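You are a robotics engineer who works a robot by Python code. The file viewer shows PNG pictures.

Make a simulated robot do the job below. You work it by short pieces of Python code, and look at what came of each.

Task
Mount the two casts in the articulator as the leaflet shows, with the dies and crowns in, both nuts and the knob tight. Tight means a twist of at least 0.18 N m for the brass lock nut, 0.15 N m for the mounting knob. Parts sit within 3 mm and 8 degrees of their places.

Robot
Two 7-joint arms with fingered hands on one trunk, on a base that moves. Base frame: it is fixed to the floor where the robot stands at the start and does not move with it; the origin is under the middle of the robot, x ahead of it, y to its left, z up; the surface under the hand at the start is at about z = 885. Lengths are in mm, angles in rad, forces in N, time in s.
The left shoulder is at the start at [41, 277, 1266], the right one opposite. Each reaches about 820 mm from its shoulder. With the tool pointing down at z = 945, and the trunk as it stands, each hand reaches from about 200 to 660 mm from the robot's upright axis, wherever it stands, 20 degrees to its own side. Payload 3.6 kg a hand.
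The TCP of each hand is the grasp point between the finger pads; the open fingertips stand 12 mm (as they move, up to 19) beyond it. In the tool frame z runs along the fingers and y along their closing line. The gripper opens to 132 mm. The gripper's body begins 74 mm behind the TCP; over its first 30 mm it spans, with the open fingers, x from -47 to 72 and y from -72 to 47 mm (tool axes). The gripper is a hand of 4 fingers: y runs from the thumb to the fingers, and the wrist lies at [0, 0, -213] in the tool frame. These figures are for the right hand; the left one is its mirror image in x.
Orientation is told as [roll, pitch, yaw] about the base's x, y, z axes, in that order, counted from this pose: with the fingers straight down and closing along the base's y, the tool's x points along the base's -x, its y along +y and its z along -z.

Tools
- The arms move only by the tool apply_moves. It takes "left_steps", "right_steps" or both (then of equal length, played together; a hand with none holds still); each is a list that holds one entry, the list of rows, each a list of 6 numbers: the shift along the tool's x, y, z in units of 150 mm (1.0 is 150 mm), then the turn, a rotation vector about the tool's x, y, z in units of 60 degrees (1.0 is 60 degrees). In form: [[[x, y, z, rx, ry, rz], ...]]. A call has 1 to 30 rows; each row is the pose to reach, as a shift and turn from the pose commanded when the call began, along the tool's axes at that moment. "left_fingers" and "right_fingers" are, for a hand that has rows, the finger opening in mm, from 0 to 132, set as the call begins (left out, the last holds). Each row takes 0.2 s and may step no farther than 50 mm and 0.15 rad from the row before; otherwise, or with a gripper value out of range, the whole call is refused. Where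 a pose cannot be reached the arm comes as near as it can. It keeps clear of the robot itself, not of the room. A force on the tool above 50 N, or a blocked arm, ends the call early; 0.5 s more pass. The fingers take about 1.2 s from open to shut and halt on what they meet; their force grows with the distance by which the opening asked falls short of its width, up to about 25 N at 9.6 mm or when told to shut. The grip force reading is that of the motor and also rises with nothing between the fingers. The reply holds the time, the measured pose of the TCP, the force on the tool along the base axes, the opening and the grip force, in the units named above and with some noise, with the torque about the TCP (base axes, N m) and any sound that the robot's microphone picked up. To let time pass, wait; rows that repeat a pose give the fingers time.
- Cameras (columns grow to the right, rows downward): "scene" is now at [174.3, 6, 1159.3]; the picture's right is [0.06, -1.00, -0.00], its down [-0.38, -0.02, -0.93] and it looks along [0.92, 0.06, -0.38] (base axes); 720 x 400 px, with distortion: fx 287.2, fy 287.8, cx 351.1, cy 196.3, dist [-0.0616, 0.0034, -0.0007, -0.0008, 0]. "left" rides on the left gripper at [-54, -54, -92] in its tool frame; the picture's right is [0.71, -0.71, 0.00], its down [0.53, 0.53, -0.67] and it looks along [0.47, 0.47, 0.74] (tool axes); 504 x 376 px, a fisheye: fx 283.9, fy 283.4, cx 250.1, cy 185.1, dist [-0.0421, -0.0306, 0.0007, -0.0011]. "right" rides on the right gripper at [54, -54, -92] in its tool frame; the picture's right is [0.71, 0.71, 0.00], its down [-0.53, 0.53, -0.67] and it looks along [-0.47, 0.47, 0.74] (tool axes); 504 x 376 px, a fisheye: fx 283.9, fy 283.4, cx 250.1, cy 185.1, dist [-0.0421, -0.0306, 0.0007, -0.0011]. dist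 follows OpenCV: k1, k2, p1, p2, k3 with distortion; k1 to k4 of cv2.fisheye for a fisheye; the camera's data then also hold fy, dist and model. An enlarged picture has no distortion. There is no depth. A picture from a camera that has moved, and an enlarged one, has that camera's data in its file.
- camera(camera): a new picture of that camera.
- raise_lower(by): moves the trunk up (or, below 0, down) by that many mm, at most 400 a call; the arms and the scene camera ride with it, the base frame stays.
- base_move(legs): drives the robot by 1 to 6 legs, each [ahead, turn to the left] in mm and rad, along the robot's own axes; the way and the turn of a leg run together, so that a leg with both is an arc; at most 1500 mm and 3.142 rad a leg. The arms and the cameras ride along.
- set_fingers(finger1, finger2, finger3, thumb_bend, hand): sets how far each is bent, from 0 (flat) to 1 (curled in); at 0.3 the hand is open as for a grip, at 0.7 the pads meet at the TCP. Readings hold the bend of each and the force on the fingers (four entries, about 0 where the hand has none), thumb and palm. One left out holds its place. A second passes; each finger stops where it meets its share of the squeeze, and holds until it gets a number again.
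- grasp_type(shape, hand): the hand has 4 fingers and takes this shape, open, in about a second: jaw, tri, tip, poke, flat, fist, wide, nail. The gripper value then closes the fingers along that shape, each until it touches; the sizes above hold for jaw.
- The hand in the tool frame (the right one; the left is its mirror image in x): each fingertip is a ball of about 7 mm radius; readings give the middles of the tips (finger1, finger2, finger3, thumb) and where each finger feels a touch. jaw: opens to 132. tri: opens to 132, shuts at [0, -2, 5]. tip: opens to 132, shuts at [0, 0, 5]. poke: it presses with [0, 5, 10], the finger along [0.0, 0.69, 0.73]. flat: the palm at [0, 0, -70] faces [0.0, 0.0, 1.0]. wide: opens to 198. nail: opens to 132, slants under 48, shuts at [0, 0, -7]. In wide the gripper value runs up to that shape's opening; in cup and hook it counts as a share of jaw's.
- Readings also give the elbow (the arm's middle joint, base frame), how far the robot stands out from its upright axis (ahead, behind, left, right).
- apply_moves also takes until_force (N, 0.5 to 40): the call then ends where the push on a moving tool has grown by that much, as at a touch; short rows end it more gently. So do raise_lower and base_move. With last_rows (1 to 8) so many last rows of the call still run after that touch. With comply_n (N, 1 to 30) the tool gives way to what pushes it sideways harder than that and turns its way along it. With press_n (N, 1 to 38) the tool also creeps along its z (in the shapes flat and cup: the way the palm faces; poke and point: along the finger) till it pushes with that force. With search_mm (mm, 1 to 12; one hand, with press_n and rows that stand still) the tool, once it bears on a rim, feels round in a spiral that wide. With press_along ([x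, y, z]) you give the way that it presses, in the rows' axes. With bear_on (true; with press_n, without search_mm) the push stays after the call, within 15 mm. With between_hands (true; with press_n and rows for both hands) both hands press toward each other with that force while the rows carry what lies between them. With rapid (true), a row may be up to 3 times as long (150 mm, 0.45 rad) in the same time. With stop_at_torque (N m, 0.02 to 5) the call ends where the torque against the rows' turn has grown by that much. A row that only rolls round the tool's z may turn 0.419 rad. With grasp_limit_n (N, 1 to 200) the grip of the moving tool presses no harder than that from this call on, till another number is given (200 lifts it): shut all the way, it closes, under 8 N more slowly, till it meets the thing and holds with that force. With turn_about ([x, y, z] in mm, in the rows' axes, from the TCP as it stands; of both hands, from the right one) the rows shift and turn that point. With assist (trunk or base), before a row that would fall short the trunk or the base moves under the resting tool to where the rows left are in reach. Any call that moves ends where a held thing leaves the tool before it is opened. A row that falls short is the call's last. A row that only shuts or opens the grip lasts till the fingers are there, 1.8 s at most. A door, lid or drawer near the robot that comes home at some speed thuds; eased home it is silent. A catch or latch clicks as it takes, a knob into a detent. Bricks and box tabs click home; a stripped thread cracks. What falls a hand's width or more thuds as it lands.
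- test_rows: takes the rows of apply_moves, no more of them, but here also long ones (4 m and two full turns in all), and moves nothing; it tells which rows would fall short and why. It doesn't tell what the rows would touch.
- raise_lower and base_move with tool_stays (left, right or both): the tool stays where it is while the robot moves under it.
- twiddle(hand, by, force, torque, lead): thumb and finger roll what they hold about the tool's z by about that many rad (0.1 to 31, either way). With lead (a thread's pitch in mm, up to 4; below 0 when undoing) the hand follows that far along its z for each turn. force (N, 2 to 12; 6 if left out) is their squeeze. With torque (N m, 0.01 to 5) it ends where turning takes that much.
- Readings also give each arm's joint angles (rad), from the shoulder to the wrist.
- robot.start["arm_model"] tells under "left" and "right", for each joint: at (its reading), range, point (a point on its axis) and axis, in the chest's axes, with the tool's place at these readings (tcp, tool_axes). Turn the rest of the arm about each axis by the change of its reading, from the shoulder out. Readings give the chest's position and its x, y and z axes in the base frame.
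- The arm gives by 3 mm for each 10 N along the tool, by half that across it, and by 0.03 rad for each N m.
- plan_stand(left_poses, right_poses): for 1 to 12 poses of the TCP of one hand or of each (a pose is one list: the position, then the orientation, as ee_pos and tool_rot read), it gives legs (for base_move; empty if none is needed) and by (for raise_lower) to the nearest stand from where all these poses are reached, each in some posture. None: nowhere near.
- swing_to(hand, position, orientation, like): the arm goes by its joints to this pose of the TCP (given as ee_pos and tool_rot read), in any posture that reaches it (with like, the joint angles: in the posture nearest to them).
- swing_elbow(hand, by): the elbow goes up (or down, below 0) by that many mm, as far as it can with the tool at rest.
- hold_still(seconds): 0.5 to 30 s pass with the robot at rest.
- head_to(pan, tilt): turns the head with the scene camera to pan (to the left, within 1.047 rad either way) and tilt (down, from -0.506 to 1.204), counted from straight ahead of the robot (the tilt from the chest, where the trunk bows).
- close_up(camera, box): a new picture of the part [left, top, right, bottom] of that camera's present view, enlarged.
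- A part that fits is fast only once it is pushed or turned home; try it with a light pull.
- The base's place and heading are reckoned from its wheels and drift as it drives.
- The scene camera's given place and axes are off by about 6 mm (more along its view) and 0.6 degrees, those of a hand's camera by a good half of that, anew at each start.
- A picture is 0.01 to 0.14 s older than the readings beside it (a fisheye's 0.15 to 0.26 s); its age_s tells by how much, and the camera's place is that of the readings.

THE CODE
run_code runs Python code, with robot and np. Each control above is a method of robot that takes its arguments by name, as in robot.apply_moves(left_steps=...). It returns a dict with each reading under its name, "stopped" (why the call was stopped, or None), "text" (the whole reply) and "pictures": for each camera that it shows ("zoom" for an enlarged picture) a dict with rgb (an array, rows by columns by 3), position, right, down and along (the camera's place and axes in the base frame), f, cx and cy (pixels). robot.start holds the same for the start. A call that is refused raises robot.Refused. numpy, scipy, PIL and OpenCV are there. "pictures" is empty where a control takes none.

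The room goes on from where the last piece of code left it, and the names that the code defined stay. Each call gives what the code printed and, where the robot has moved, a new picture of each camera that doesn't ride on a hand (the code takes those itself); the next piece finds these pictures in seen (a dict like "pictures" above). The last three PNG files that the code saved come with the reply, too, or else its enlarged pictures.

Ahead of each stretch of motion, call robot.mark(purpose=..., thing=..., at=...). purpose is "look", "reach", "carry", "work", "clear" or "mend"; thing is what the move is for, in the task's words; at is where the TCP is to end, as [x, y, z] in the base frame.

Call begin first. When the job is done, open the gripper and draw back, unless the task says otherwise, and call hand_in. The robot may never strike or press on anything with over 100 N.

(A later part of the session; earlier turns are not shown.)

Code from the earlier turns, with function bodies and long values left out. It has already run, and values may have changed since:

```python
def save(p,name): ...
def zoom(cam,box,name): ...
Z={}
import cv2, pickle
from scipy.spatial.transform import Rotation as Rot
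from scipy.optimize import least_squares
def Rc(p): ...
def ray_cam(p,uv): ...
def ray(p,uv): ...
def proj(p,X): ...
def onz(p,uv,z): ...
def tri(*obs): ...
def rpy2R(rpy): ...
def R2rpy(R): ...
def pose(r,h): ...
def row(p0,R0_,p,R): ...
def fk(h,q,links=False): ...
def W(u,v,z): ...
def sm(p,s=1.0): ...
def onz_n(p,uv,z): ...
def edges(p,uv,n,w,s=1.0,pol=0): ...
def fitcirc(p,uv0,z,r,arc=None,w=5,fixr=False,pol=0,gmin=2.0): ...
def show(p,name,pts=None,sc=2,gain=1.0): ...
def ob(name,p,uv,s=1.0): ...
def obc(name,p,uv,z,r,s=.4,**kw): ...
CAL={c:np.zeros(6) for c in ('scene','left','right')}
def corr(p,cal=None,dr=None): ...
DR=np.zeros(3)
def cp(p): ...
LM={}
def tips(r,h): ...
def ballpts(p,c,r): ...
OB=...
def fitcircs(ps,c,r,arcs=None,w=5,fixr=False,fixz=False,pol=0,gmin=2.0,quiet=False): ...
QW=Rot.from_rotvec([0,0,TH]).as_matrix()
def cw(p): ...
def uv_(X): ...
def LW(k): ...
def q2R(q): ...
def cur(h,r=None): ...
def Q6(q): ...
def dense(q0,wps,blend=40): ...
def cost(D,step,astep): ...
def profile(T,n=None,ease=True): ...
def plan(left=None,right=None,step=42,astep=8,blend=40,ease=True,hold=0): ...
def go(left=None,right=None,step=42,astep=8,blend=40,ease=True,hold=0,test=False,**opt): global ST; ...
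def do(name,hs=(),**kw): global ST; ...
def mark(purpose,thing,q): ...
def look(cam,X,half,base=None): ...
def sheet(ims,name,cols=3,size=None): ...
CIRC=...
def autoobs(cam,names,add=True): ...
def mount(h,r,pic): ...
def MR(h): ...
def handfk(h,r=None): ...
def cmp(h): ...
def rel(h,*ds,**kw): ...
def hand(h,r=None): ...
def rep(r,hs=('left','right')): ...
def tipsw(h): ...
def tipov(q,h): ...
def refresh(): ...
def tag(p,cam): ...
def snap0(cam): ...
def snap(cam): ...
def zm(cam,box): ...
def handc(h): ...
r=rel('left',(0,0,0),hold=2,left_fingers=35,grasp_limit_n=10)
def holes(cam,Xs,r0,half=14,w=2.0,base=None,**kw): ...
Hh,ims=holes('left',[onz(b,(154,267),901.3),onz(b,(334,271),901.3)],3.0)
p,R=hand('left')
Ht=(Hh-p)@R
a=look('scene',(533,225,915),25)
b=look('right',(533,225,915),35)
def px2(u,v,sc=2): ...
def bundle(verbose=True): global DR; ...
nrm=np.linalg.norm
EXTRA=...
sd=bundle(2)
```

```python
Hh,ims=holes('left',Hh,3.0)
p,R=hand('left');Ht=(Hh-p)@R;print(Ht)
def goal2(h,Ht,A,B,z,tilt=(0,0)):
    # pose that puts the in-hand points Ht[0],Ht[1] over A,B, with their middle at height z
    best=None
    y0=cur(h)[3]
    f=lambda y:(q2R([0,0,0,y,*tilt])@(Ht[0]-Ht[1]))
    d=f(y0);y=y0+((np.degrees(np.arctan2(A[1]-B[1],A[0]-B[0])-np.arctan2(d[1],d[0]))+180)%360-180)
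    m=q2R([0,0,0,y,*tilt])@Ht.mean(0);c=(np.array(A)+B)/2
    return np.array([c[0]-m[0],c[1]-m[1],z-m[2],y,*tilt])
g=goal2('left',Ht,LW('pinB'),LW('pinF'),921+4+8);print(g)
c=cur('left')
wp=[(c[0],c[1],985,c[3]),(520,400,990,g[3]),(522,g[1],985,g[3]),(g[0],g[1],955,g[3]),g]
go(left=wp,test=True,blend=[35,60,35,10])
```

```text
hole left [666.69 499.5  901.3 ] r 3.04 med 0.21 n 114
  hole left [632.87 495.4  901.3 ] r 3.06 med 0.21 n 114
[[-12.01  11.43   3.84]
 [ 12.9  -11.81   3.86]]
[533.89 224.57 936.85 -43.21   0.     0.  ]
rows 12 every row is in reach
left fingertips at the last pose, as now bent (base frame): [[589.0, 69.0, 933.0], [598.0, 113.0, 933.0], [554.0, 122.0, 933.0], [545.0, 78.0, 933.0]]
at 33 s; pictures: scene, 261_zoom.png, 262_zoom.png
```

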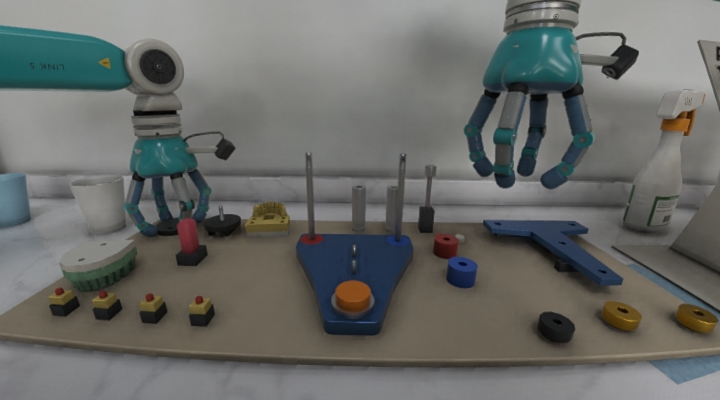

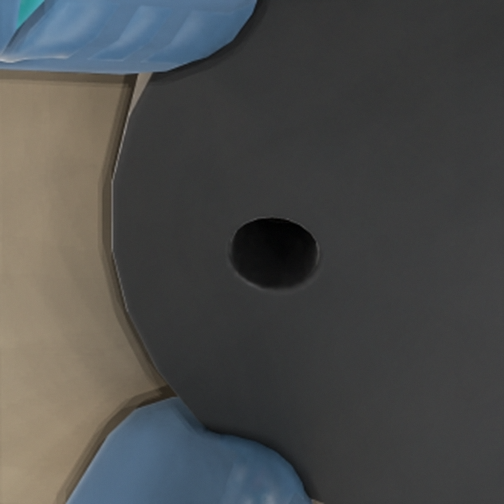

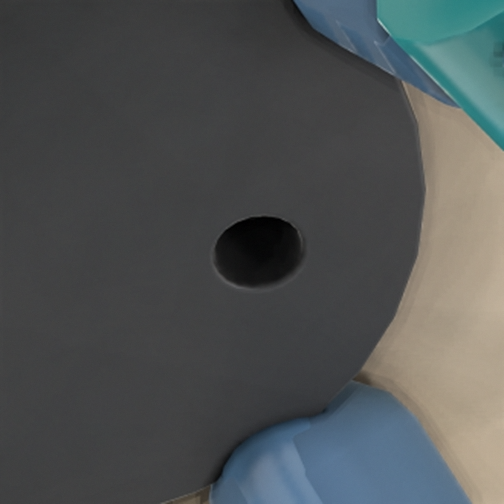

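```python
def onu(p,uv,u):
    o,d=ray(p,uv); return o+d*(u-o[0])/d[0]
def onv(p,uv,v):
    o,d=ray(p,uv); return o+d*(v-o[1])/d[1]
p,R=hand('right')
a=look('scene',p+[0,-20,80],110)
pts_=[]
for v in range(-110,71,10):
    for z in range(-20,181,10):
        if v%50==0 or z%50==0: pts_.append(p+[0,v,z])
show(a,'a.png',np.array(pts_),gain=1.3);print(cur('right'))
```

```text
[ 544.55   60.24 1011.6    45.09    0.2    -0.06]
at 33 s; pictures: a.png
```

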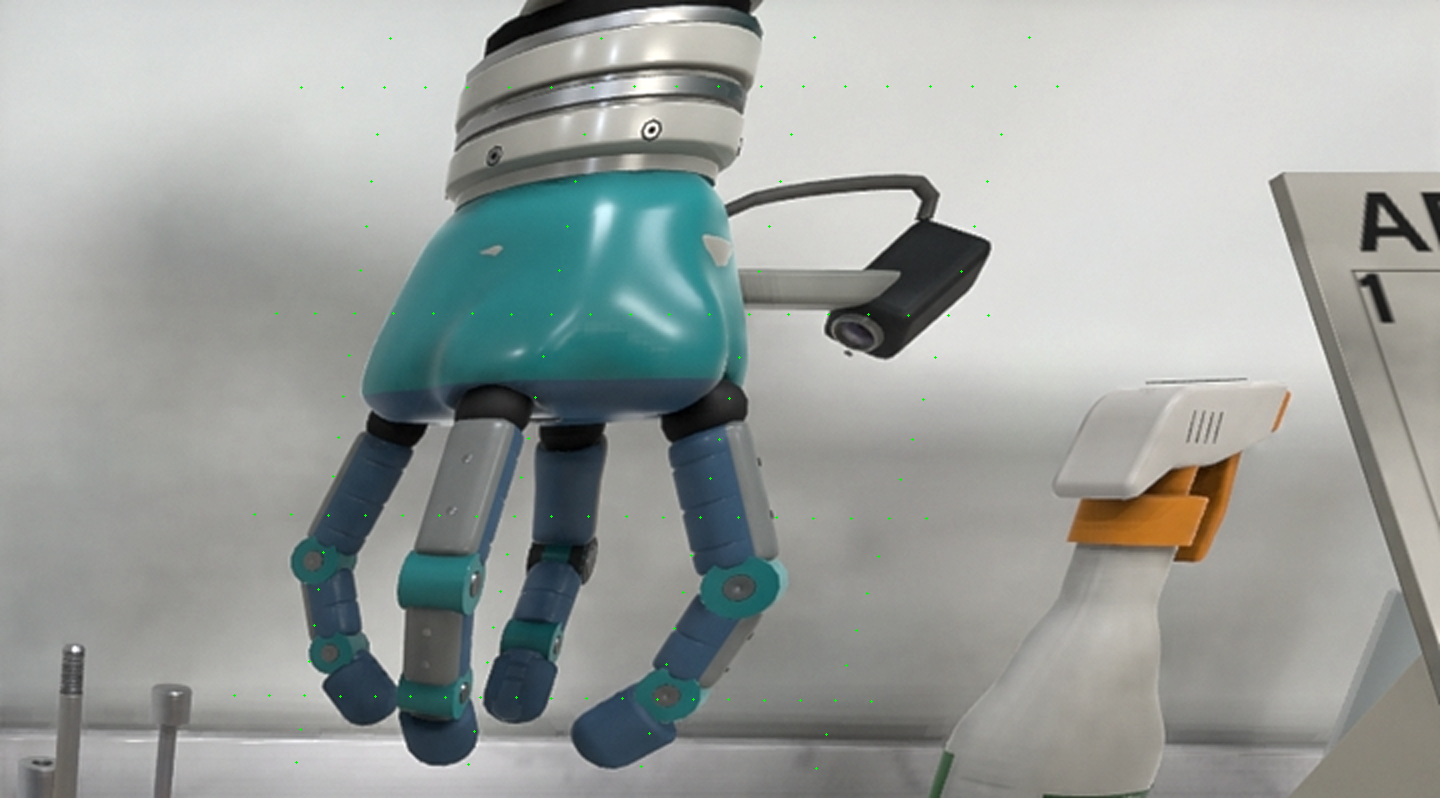

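```python
mark("carry","lower mounting plate",(g[0],g[1],919))
r=go(left=wp,blend=[35,60,35,10],step=36)
p,R=hand('left');Hh=Ht@R.T+p;print(Hh)
Hl,ims=holes('left',Hh,3.0)
a=look('scene',(533,225,922),36);b=look('right',(533,225,922),40)
ovl=lambda c,r:c+r*np.c_[np.cos(np.linspace(0,6.283,40)),np.sin(np.linspace(0,6.283,40)),np.zeros(40)]
P_=np.concatenate([ovl(x,3) for x in Hl]+[ovl(LW(k),1.5) for k in ('pinB','pinF')])
show(a,'a.png',P_,gain=1.7);show(b,'b.png',P_,gain=1.7);
```

```text
> left_touch: [[-27.6, -1.1, 4.7], [-1.1, 27.8, 5.0], [28.5, 1.1, 5.1], [1.0, -27.7, 5.2]]
  > left joints allow a turn about the tool's z of: [1.92, -4.014]
left t=36.5 [532.82 224.32 938.39 -43.02  -0.08  -0.01] ee-d [ 0.05 -0.33  1.81] F [-0.17 -0.14  0.1 ] T [0.0, 0.0, 0.01] open 51.7 grip 9.8 [7.7, 8.6, 7.8, 0.0, 8.4, 0.0] j [1.464, -1.653, 1.613, -0.967]
[[549.4  224.48 934.55]
 [515.33 224.48 934.53]]
  hole left [549.53 224.38 934.55] r 3.06 med 0.28 n 118
  hole left [515.37 224.52 934.53] r 3.12 med 0.34 n 119
at 36 s; pictures: scene, a.png, b.png
```

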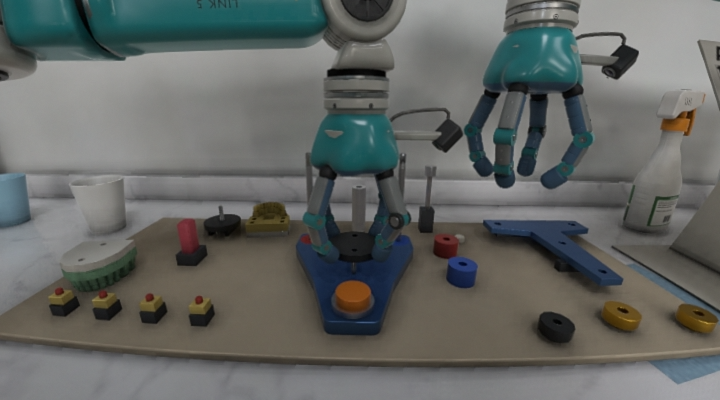

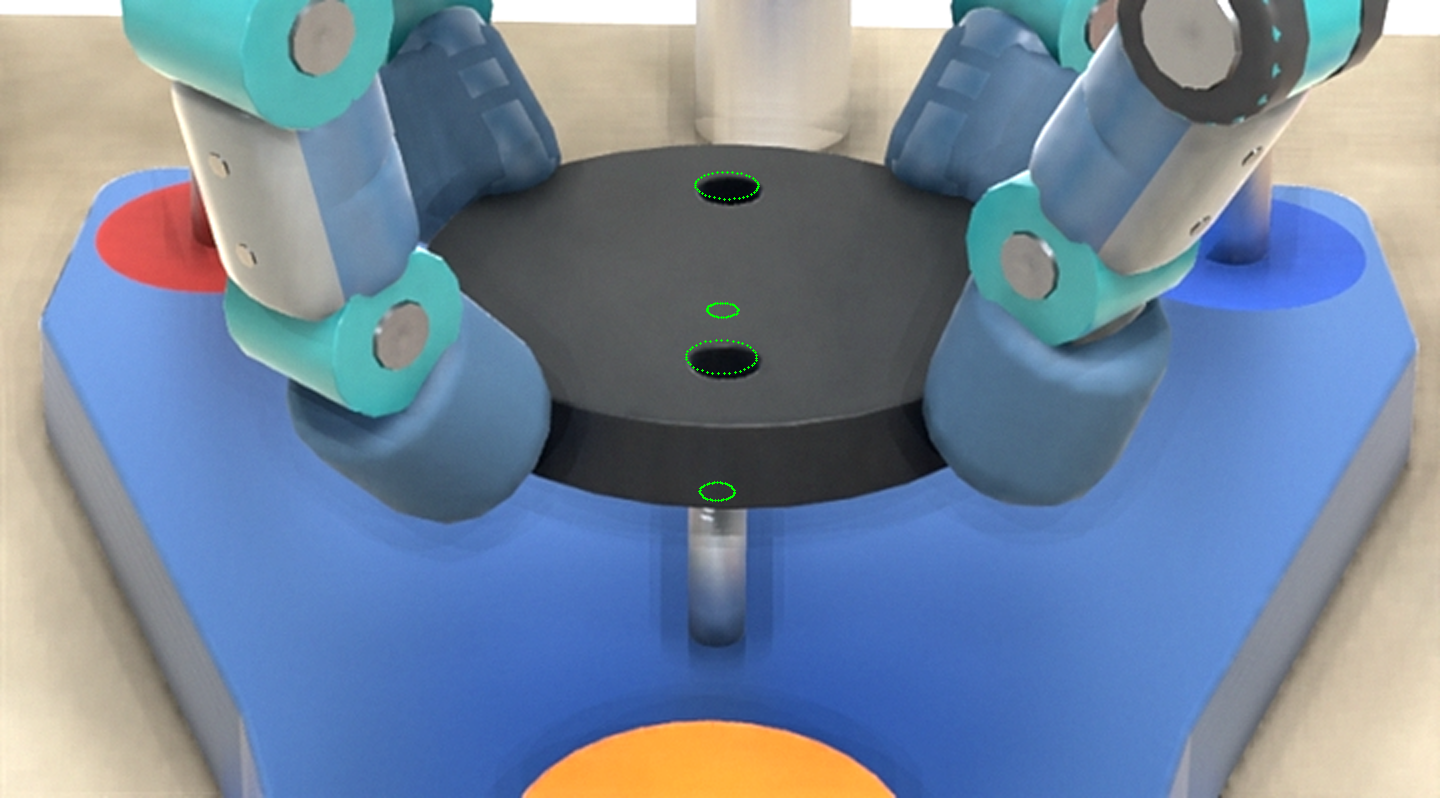

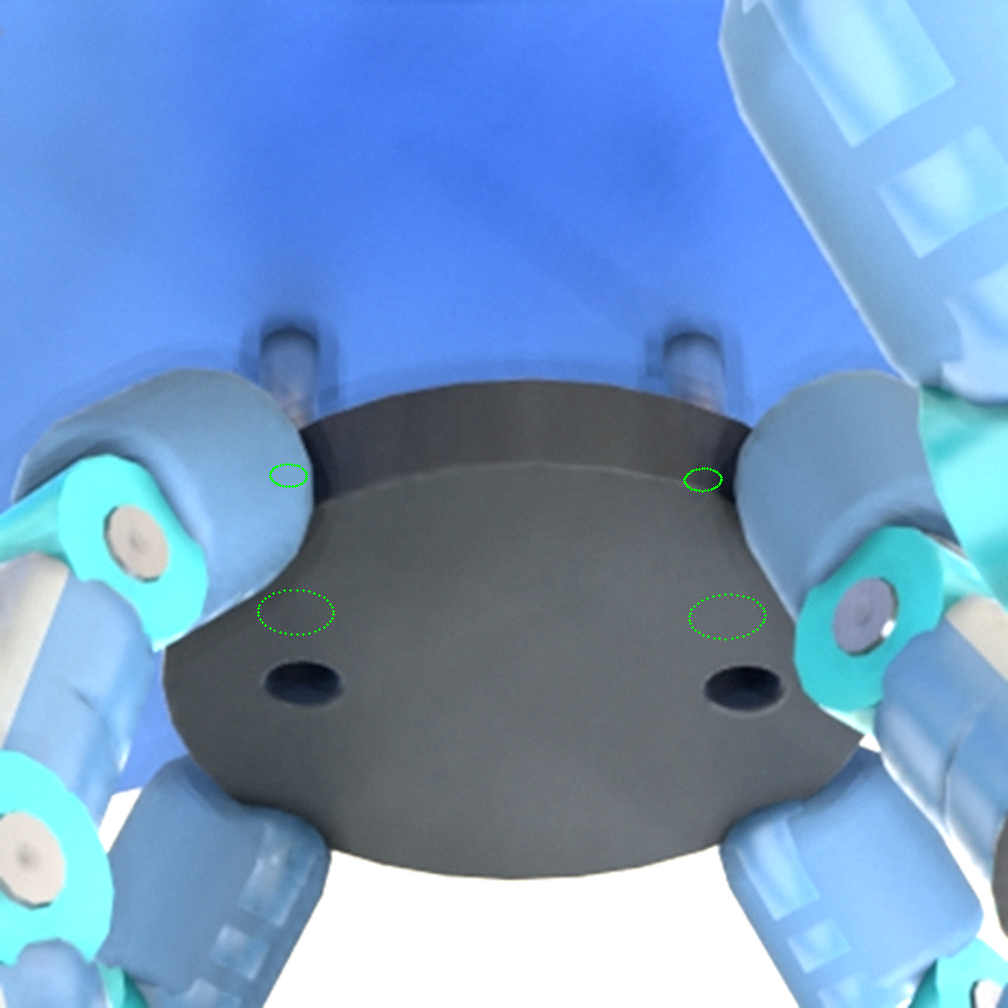

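```python
refresh();print(cur('left'))
a=look('scene',(533,225,922),36);b=look('right',(533,225,922),40);print(a['age_s'],b['age_s'])
show(b,'b.png',P_,gain=1.7,sc=1);
```

```text
[532.82 224.32 938.39 -43.02  -0.08  -0.01]
0.043 0.224
at 36 s; pictures: b.png
```

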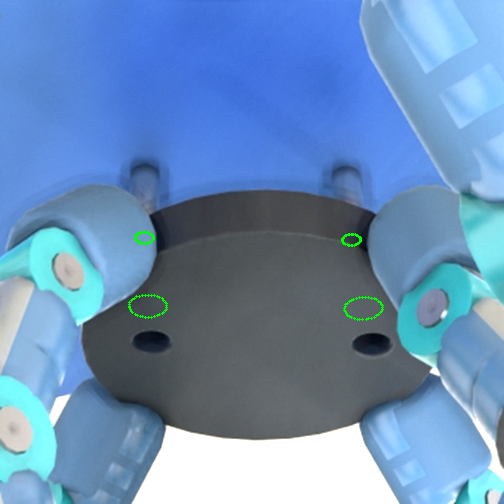

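```python
r=do('hold_still',('left',),seconds=0.5)
bad=[(732.5,257.7),(453.3,-61.2),(739,258),(525.1,-141)]
OB[:]=[o for o in OB if not any(nrm(o[1]['position'][:2]-np.array(b_))<.3 for b_ in bad)]
ims=autoobs('right',['redsp','bluesp','knob','Tl','nut1'])
sheet(ims,'c.png',5,300)
save(snap('left'),'a.png')
sd=bundle(2)
for k in ('ring','pinF','pinB','red base','red top','blue top','lpB','lpF'): print(k,LW(k),sd[k])
```

```text
> left_mean force: [0.24, -0.09, -0.31]
  > left_touch: [[-27.6, -1.5, 4.7], [-0.5, 28.5, 5.3], [28.1, 0.4, 5.1], [1.0, -28.2, 5.0]]
left t=37.0 [532.86 224.57 938.87 -43.01  -0.14  -0.08] ee-d [-0.04 -0.38  1.73] F [ 0.87 -0.62 -1.5 ] T [-0.01, -0.002, -0.01] open 51.7 grip 10.2 [7.6, 8.5, 7.9, 0.0, 8.4, 0.1] j [1.466, -1.653, 1.613, -0.967]
right redsp d [ 0.69 -0.06  0.  ] r 4.46 med 0.19 n 92 
right bluesp d [ 0.51 -0.09  0.  ] r 4.53 med 0.05 n 120 
right knob d [ 0.11 -0.19  0.  ] r 3.56 med 0.31 n 120 REJECT
right Tl d [ 0.9  -0.53  0.  ] r 4.81 med 0.27 n 120 
right nut1 d [ 0.04 -0.37  0.  ] r 4.72 med 0.39 n 114 REJECT
scene [-2.06 -2.9  -4.89] [-0.11 -0.17 -0.39] sd [1.29 0.65 1.03] [0.08 0.13 0.08]
left [-3.2   1.19 -4.9 ] [-0.41 -0.16  0.03] sd [1.45 1.42 1.35] [0.24 0.19 0.16]
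right [ 1.23 -0.43 -0.31] [ 0.    0.04 -0.39] sd [1.17 1.05 0.92] [0.11 0.14 0.12]
   scene [ 165.2    9.  1129.5] [-0.02 -0.21 -0.3 ] [-0.   -0.01 -0.  ]
   right [ 330.1 -220.4 1312.6] [-0.32  0.05 -0.46] [ 0.01 -0.05 -0.02]
   right [ 409.3  -95.  1212.6] [-0.05 -0.07 -0.34] [-0.01  0.02  0.  ]
   left [ 439.   109.6 1249.1] [-0.42  0.13  0.06] [-0.03 -0.01  0.  ]
   scene [ 306.9  154.6 1063.4] [0.11 0.13 0.14] [ 0.   -0.01 -0.  ]
   left [ 587.   205.3 1148.9] [ 0.13 -0.01 -0.43] [-0.   -0.01 -0.  ]
   scene [ 307.   154.7 1065.6] [-0.02  0.02  0.03] [-0.  0.  0.]
   scene [ 306.9  154.6 1065.6] [-0.11  0.    0.1 ] [ 0.    0.01 -0.  ]
   right [ 526.  -141.3 1103.3] [ 0.12 -0.14  0.05] [ 0.01  0.01 -0.  ]
   right [ 526.1 -141.4 1103.2] [0.37 0.12 0.76] [-0.    0.03 -0.  ]
rms 0.41083615473180435
ring [466.9  225.28 912.08] [1.07 1.17 0.26]
pinF [516.08 225.07 920.94] [1.22 1.24 0.6 ]
pinB [550.09 224.98 920.94] [1.22 1.25 0.6 ]
red base [593.05 279.78 907.41] [1.16 1.22 0.2 ]
red top [ 592.88  279.68 1017.5 ] [1.18 1.22 0.45]
blue top [ 591.88  169.69 1017.68] [1.25 1.19 0.44]
lpB [663.48 498.89 901.27] [1.69 1.51 0.21]
lpF [629.87 493.79 901.34] [1.69 1.48 0.21]
at 37 s; pictures: scene, c.png, a.png
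```

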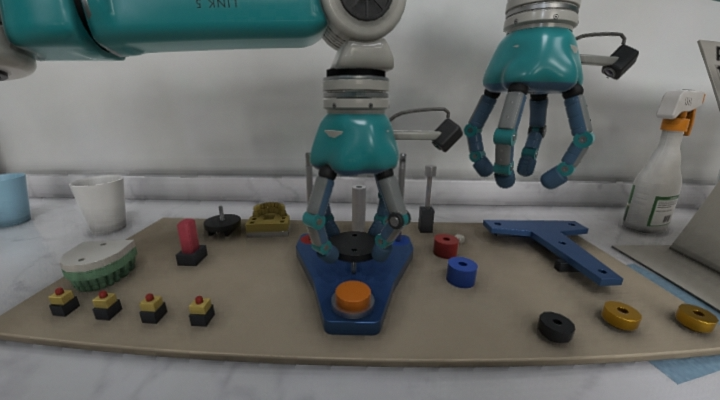

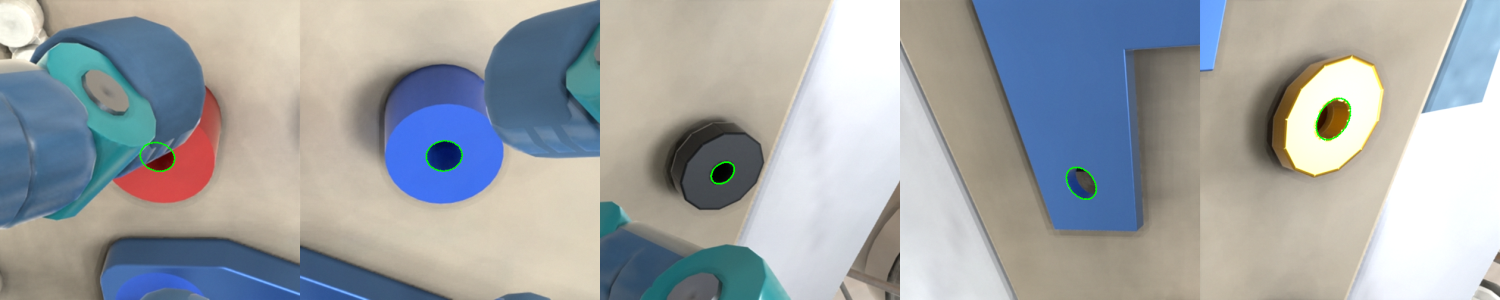

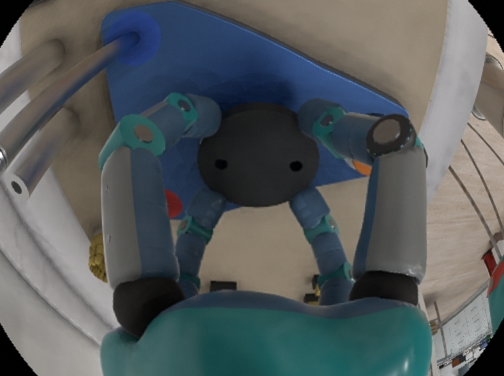

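```python
LM['blue base']=LM['blue top']*[1,1,0]+[0,0,907.4];CIRC['blue base']=(14.4,dict(gmin=1.0))
for k in ('s1','R1a','f','r2'):
    q=cw(Z[k]);f=fitcirc(q,LW('blue base'),907.4,14.4,w=4,gmin=1.0);print(k,f['c'],f['r'],f['med'],f['n'])
    if f['med']<.35: ob('blue base',Z[k],f['uv'],.7)
p,R=hand('left');Hh=Ht@R.T+p
for n,X in zip(('hB1','hF1'),Hh): LM[n]=QW@X;CIRC[n]=(3.05,{})
ims=autoobs('left',['blue base','hB1','hF1','sl1'])+autoobs('right',['hB1','hF1'])+autoobs('scene',['hB1','hF1','blue base','bluesp','knob','Tf','ucF'])
sheet(ims[:9],'a.png',5,300)
sd=bundle(2)
for k in ('pinF','hF1','pinB','hB1','blue base','blue top'): print(k,LW(k),sd[k])
print(cur('left'),(np.array([LW('hB1'),LW('hF1')])-p)@R)
```

```text
s1 [592.94 169.82 907.4 ] 14.488774214723806 0.07105615702551946 119
R1a [592.65 169.77 907.4 ] 14.462525162626648 0.05798073536974682 117
f [592.16 169.5  907.4 ] 14.48429389628151 0.04716668033204528 116
r2 [592.04 170.23 907.4 ] 14.602865043771866 0.10649871155669027 115
left blue base d [2.   0.76 0.  ] r 14.56 med 0.09 n 109 
left hB1 d [0.04 0.31 0.  ] r 3.02 med 0.27 n 116 
left hF1 d [-0.01  0.39  0.  ] r 3.11 med 0.33 n 118 REJECT
left sl1 d [2.56 1.37 0.  ] r 4.61 med 0.11 n 120 
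right hB1 d [-0.35 -1.2   0.  ] r 2.85 med 0.13 n 120 
right hF1 d [-0.26 -1.02  0.  ] r 2.95 med 0.16 n 120 
scene hB1 d [-2.  -0.1  0. ] r 2.94 med 0.11 n 120 
scene hF1 d [-1.8   0.01  0.  ] r 2.94 med 0.14 n 120 
scene blue base d [0.8  0.14 0.  ] r 14.58 med 0.13 n 102 
scene bluesp d [-0.06 -0.07  0.  ] r 4.45 med 0.03 n 120 
scene knob d [ 0.06 -0.1   0.  ] r 3.27 med 0.13 n 120 
scene Tf d [ 0.04 -0.08  0.  ] r 3.91 med 0.08 n 120 
scene ucF d [0.   0.04 0.  ] r 2.99 med 0.06 n 120 
scene [-1.79 -2.74 -4.46] [-0.08 -0.15 -0.4 ] sd [1.06 0.59 0.89] [0.07 0.13 0.07]
left [-3.07  0.75 -4.89] [-0.34 -0.13  0.06] sd [1.07 1.05 0.99] [0.19 0.18 0.13]
right [ 1.02 -0.68 -0.37] [-0.02  0.01 -0.4 ] sd [1.07 0.96 0.85] [0.1  0.14 0.12]
   scene [ 165.2    9.  1129.5] [ 0.05 -0.24 -0.37] [-0.01  0.   -0.01]
   right [ 330.1 -220.4 1312.6] [-0.33  0.08 -0.44] [ 0.02 -0.06 -0.03]
   right [ 409.3  -95.  1212.6] [-0.08  0.03 -0.19] [-0.02  0.01 -0.  ]
   left [ 439.   109.6 1249.1] [-0.57  0.28  0.06] [-0.03 -0.02 -0.01]
   scene [ 306.9  154.6 1063.4] [0.09 0.13 0.14] [ 0.   -0.01  0.  ]
   left [ 587.   205.3 1148.9] [-0.05  0.17 -0.51] [-0.01 -0.01 -0.01]
   scene [ 307.   154.7 1065.6] [-0.05  0.02  0.03] [ 0. -0. -0.]
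   scene [ 306.9  154.6 1065.6] [-0.12 -0.01  0.1 ] [ 0.    0.01 -0.  ]
   right [ 526.  -141.3 1103.3] [ 0.16 -0.21  0.04] [ 0.01  0.01 -0.  ]
   right [ 526.1 -141.4 1103.2] [0.36 0.03 0.56] [-0.02  0.03  0.  ]
   left [ 555.2   21.4 1031.1] [ 0.33 -0.38  0.07] [0.02 0.02 0.03]
   scene [ 307.   154.6 1065.6] [-0.    0.05  0.06] [ 0. -0.  0.]
rms 0.4014548567513362
pinF [516.38 224.74 920.91] [1.14 1.04 0.59]
hF1 [514.88 224.41 934.35] [0.93 0.97 0.23]
pinB [550.39 224.64 920.91] [1.14 1.06 0.59]
hB1 [548.91 224.26 934.39] [0.94 0.99 0.23]
blue base [592.97 169.53 907.39] [0.98 1.02 0.25]
blue top [ 592.14  169.38 1017.64] [1.14 1.02 0.44]
[532.86 224.57 938.87 -43.01  -0.14  -0.08] [[-11.94  10.73   4.5 ]
 [ 13.04 -12.38   4.49]]
at 37 s; pictures: none, as the robot has not moved
```

```python
r=rel('left',(1.5,.35,-2),(1.5,.35,-22),step=3,until_force=5,blend=1)
p,R=hand('left')
a=look('scene',(533,225,915),36);show(a,'a.png',gain=1.7,sc=1);
```

```text
STOPPED: stopped in row 9 (left hand): the force on the tool changed by as much as was asked; the commanded pose now lies on the row's line, as far along as the tool got
  > left_touch: [[-28.1, -1.0, 6.9], [-0.7, 28.1, 4.7], [28.2, 0.9, 5.6], [1.6, -28.4, 4.9]]
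  > left joints allow a turn about the tool's z of: [1.92, -4.014]
left t=39.3 [534.89 224.74 918.94 -42.98  -0.11  -0.11] ee-d [ 0.18 -0.54 -0.04] F [-0.87  0.62  3.4 ] T [0.075, -0.013, -0.01] open 51.8 grip 10.5 [8.4, 9.4, 9.7, 0.0, 8.5, 0.0] j [1.45, -1.681, 1.583, -0.977]
at 39 s; pictures: scene, a.png
```

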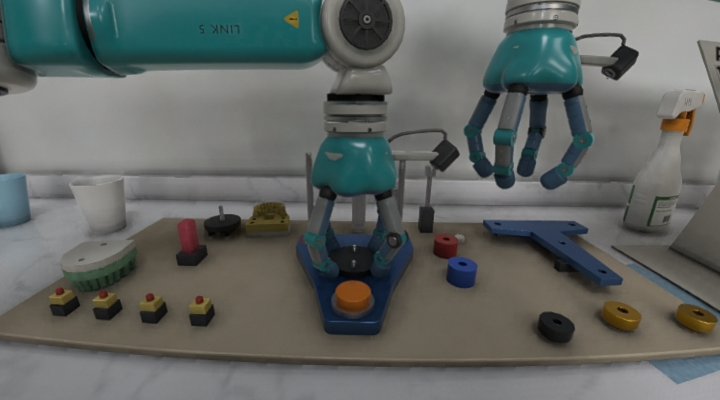

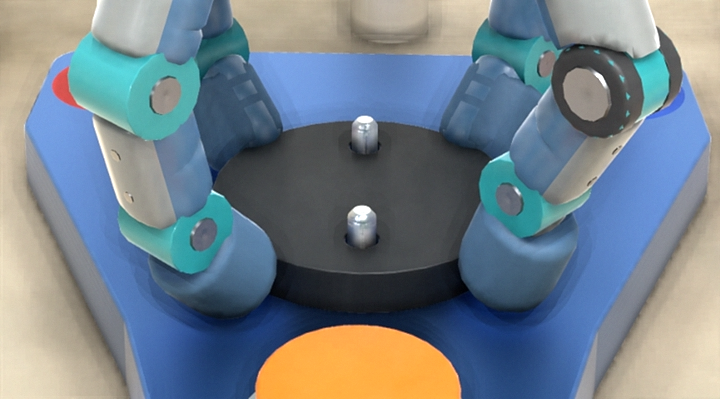

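```python
LCs=look('scene',(648,350,910),36);UCs=look('scene',(512,498,915),42)
show(LCs,'a.png',gain=1.5);show(UCs,'b.png',gain=1.5);
def ortho(p,c,half,z,res=8):
    g=np.arange(-half,half,1/res);U,V=np.meshgrid(c[0]-g,c[1]-g,indexing='ij')
    uv=proj(p,np.c_[U.ravel(),V.ravel(),np.full(U.size,z)]).astype(np.float32).reshape(len(g),len(g),2)
    im=cv2.remap(np.asarray(p['rgb']).astype(np.uint8),uv[...,0],uv[...,1],cv2.INTER_CUBIC)
    return im
def grid(im,c,half,res=8,gain=1.4,stepmm=10):
    im=np.clip(im*gain,0,255).astype(np.uint8).copy()
    for k in range(-int(half//stepmm)*stepmm,int(half)+1,stepmm):
        for j in range(-int(half//stepmm)*stepmm,int(half)+1,stepmm):
            cv2.drawMarker(im,(int((half-j)*res),int((half-k)*res)),(0,255,0) if (k or j) else (255,0,0),cv2.MARKER_CROSS,5)
    return im
uc=(LW('ucB')+LW('ucF'))/2;print(uc,[LW(k) for k in ('ucB','ucF','sockBL','sockBR','sockFL','sockFR')])
sheet([grid(ortho(cw(Z['L1a']),(650,350),45,913.3),0,45),grid(ortho(cw(Z['l1']),uc,45,uc[2]),0,45)],'c.png')
```

```text
[509.96 499.23 926.87] [array([527.03, 502.31, 926.7 ]), array([492.89, 496.14, 927.03]), array([630.58, 369.51, 913.15]), array([636.07, 327.63, 913.08]), array([643.1 , 371.39, 913.07]), array([648.48, 329.37, 913.1 ])]
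at 39 s; pictures: a.png, b.png, c.png
```

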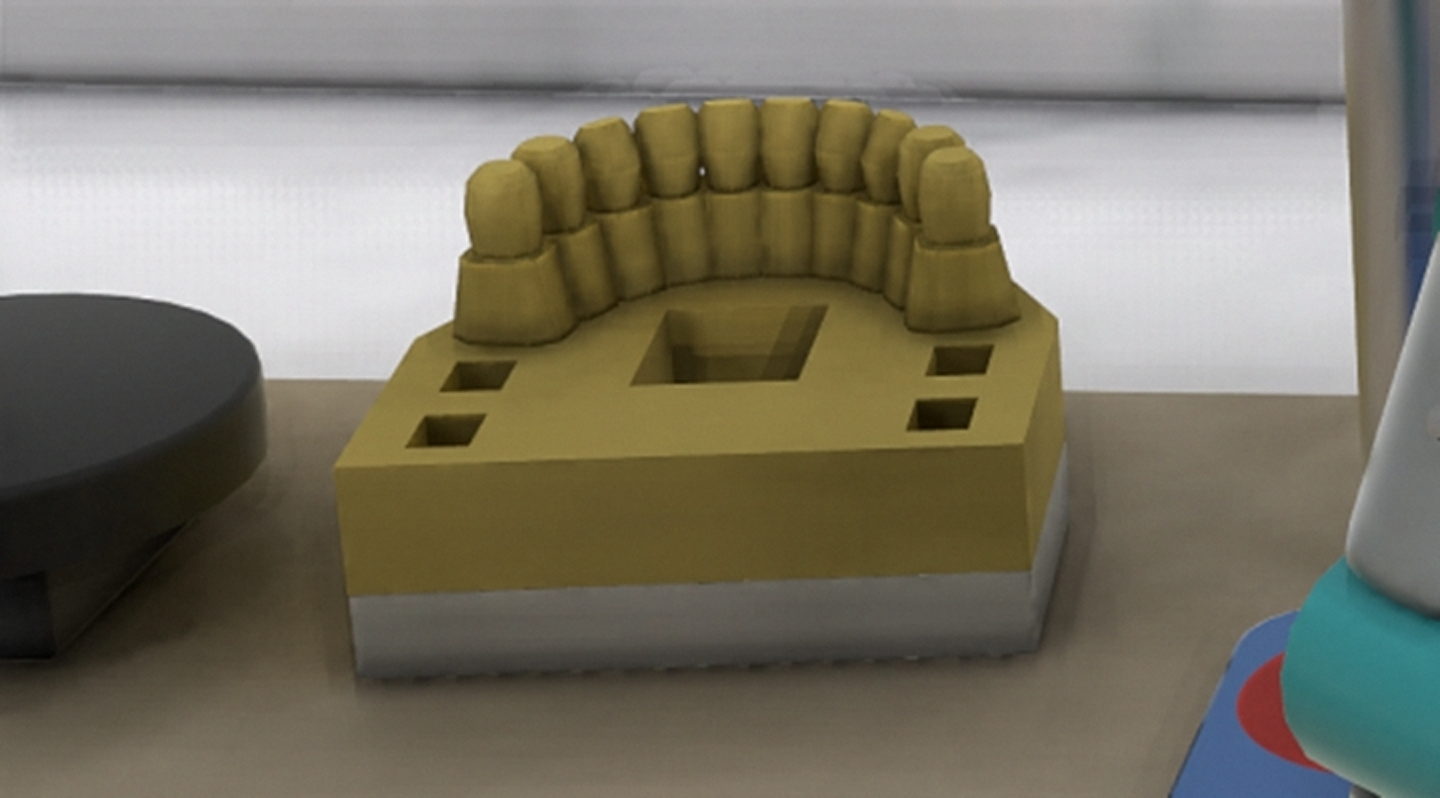

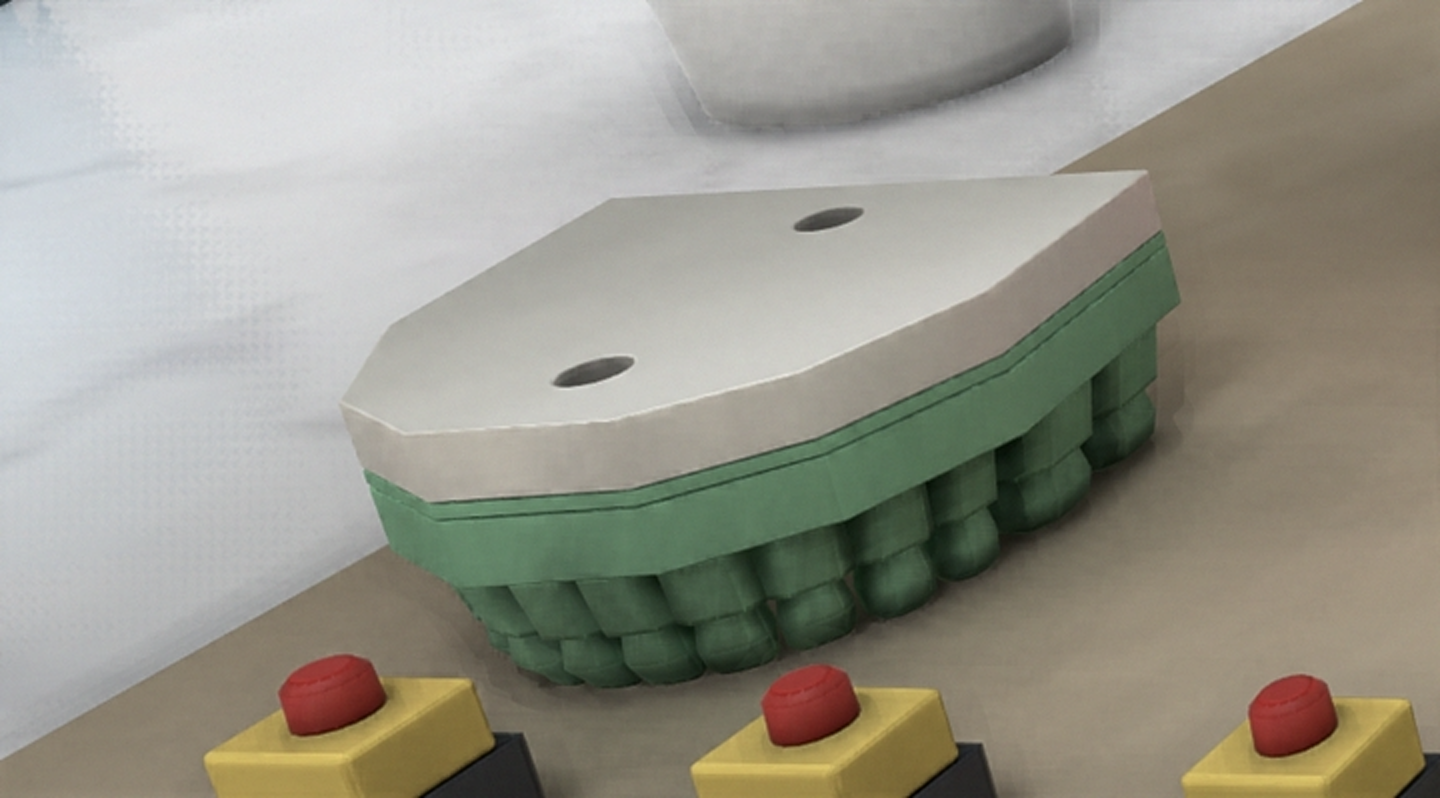

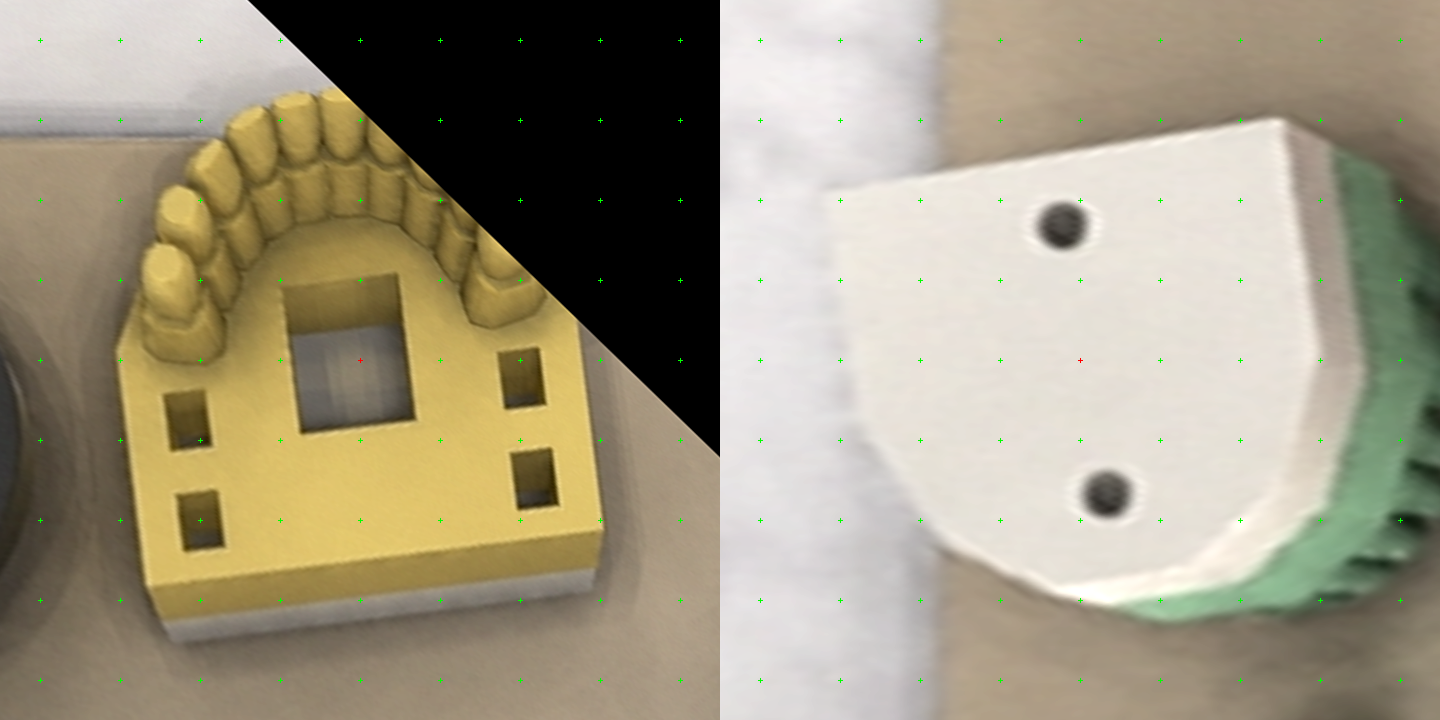

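```python
c=cur('left');LC=np.array([650.75,351.4]);LCyaw=7.4
mark("clear","lower mounting plate",(c[0],c[1],1040))
wp=[(c[0],c[1],c[2]+1,c[3]),(c[0]-3,c[1],1045,c[3]),(650,351,1040,90+LCyaw)]
go(left=wp,test=True)
r=rel('left',(0,0,.5),hold=1,left_fingers=66)
mark("reach","lower cast",(650,351,1040))
r=go(left=wp[1:],blend=25)
r=do('grasp_type',('left',),shape='tip',hand='left')
print(r['left_fingertips'],r['left_bend'])
save(snap('left'),'a.png')
a=look('scene',hand('left')[0]+[0,0,40],120);show(a,'b.png',tipov(a,'left'),gain=1.3);
```

```text
rows 22 every row is in reach
left fingertips at the last pose, as now bent (base frame): [[718.0, 223.0, 1035.0], [682.0, 195.0, 1035.0], [711.0, 160.0, 1035.0], [746.0, 188.0, 1035.0]]
  > left_touch: [-, -, [41.5, -0.2, 13.5], -]
  > left joints allow a turn about the tool's z of: [1.92, -4.014]
left t=41.0 [535.9  224.43 920.18 -42.97  -0.02   0.02] ee-d [ 0.18 -1.02  0.92] F [-0.51 -0.43  2.7 ] T [0.059, 0.096, 0.01] open 66.9 grip 0.0 [0.0, 0.1, 2.5, 0.1, 0.0, 0.1] j [1.443, -1.677, 1.585, -0.981]
  > left joints allow a turn about the tool's z of: [3.84, -1.92]
left t=45.9 [ 649.23  350.61 1039.69   97.43   -0.17   -0.36] ee-d [ 0.18 -0.22  0.21] F [ 0.17 -0.27 -0.7 ] T [0.0, 0.0, 0.0] open 66.3 grip 0.2 [0.0, 0.0, 0.0, 0.1, 0.0, 0.0] j [1.08, -1.522, 1.721, 0.972]
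left t=46.8 [ 648.85  350.88 1039.41   97.3    -0.16   -0.34] ee-d [ 0.45 -0.93  0.99] F [ 0.31 -0.44  0.4 ] T [0.014, -0.017, 0.02] open 126.4 grip 0.0 [0.0, 0.0, 0.0, 0.1, 0.0, 0.0] j [1.084, -1.522, 1.721, 0.97]
[[-91.8, -0.6, -6.1], [0.5, 71.0, 4.7], [92.4, -0.4, -5.5], [0.6, -71.7, 5.1]] [0.1, 0.31, 0.11, 0.32]
at 47 s; pictures: scene, a.png, b.png
```

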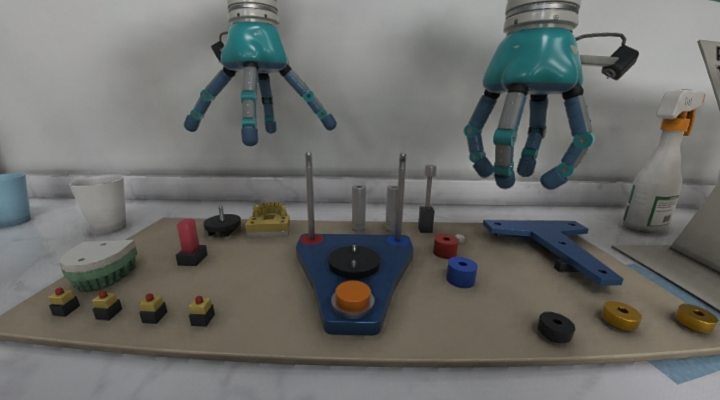

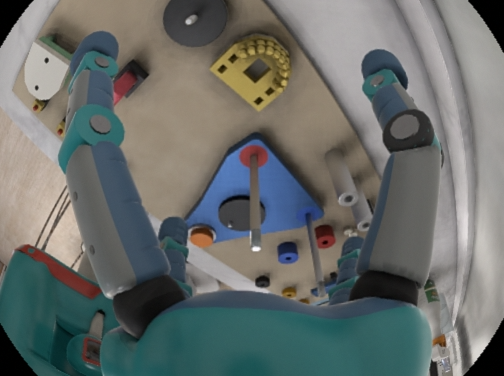

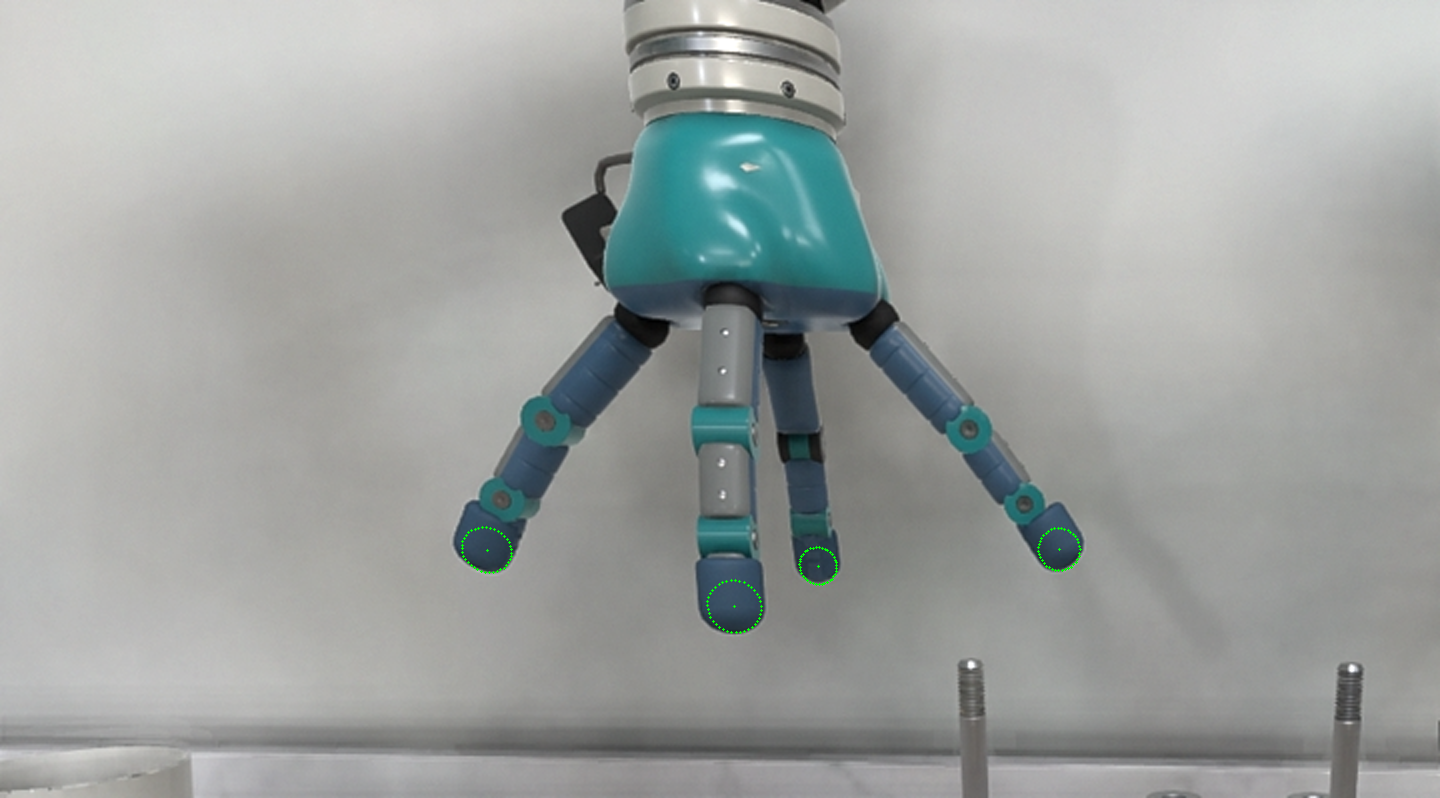

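```python
ims=autoobs('left',['red base','blue base','redsp','bluesp','sl1','ucB','ucF'])
sheet(ims,'a.png',4,300)
sd=bundle(2)
LCl=look('left',(650,351,913),48)
UPl=look('left',(644,418,912),42)
sheet([grid(ortho(LCl,(650,350),45,913.3),0,45),grid(ortho(UPl,(644,418),45,909.3),0,45)],'b.png')
show(LCl,'c.png',gain=1.3);
```

```text
left red base d [ 0.96 -0.47  0.  ] r 14.54 med 0.06 n 110 
left blue base d [ 0.85 -1.21  0.  ] r 14.59 med 0.12 n 115 
left redsp d [ 0.82 -1.8   0.  ] r 4.51 med 0.03 n 120 
left bluesp d [ 0.26 -1.97  0.  ] r 4.49 med 0.04 n 120 
left sl1 d [ 1.19 -0.62  0.  ] r 4.59 med 0.21 n 114 
left ucB d [ 0.17 -0.07  0.  ] r 2.89 med 0.06 n 120 
left ucF d [0.84 0.57 0.  ] r 2.83 med 0.05 n 120 
scene [-2.13 -2.92 -4.14] [-0.07 -0.14 -0.39] sd [0.85 0.52 0.71] [0.07 0.11 0.07]
left [-3.64  1.32 -4.35] [-0.18 -0.15  0.09] sd [0.7  0.59 0.65] [0.09 0.13 0.11]
right [ 0.84 -0.36 -0.19] [-0.02 -0.   -0.4 ] sd [1.   0.79 0.79] [0.1  0.12 0.11]
   scene [ 165.2    9.  1129.5] [ 0.1  -0.33 -0.41] [-0.  0. -0.]
   right [ 330.1 -220.4 1312.6] [-0.26  0.11 -0.41] [ 0.02 -0.06 -0.02]
   right [ 409.3  -95.  1212.6] [ 0.03  0.1  -0.13] [-0.02  0.02 -0.  ]
   left [ 439.   109.6 1249.1] [-0.56  0.35  0.09] [-0.04 -0.02 -0.01]
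   scene [ 306.9  154.6 1063.4] [0.07 0.15 0.15] [-0.   -0.01 -0.  ]
   left [ 587.   205.3 1148.9] [-0.06  0.21 -0.71] [-0.01 -0.02 -0.02]
   scene [ 307.   154.7 1065.6] [-0.06  0.04  0.04] [-0. -0. -0.]
   scene [ 306.9  154.6 1065.6] [-0.14  0.01  0.11] [ 0.    0.01 -0.  ]
   right [ 526.  -141.3 1103.3] [ 0.15 -0.21  0.04] [ 0.01  0.01 -0.  ]
   right [ 526.1 -141.4 1103.2] [ 0.16 -0.03  0.49] [-0.01  0.03  0.  ]
   left [ 555.2   21.4 1031.1] [ 0.42 -0.36 -0.09] [0.02 0.02 0.03]
   scene [ 307.   154.6 1065.6] [-0.01  0.07  0.07] [ 0.   -0.01  0.  ]
   left [ 771.1  240.5 1131.5] [-0.11 -0.08  0.32] [ 0.02 -0.01  0.01]
rms 0.4047880875325587
at 47 s; pictures: a.png, b.png, c.png
```

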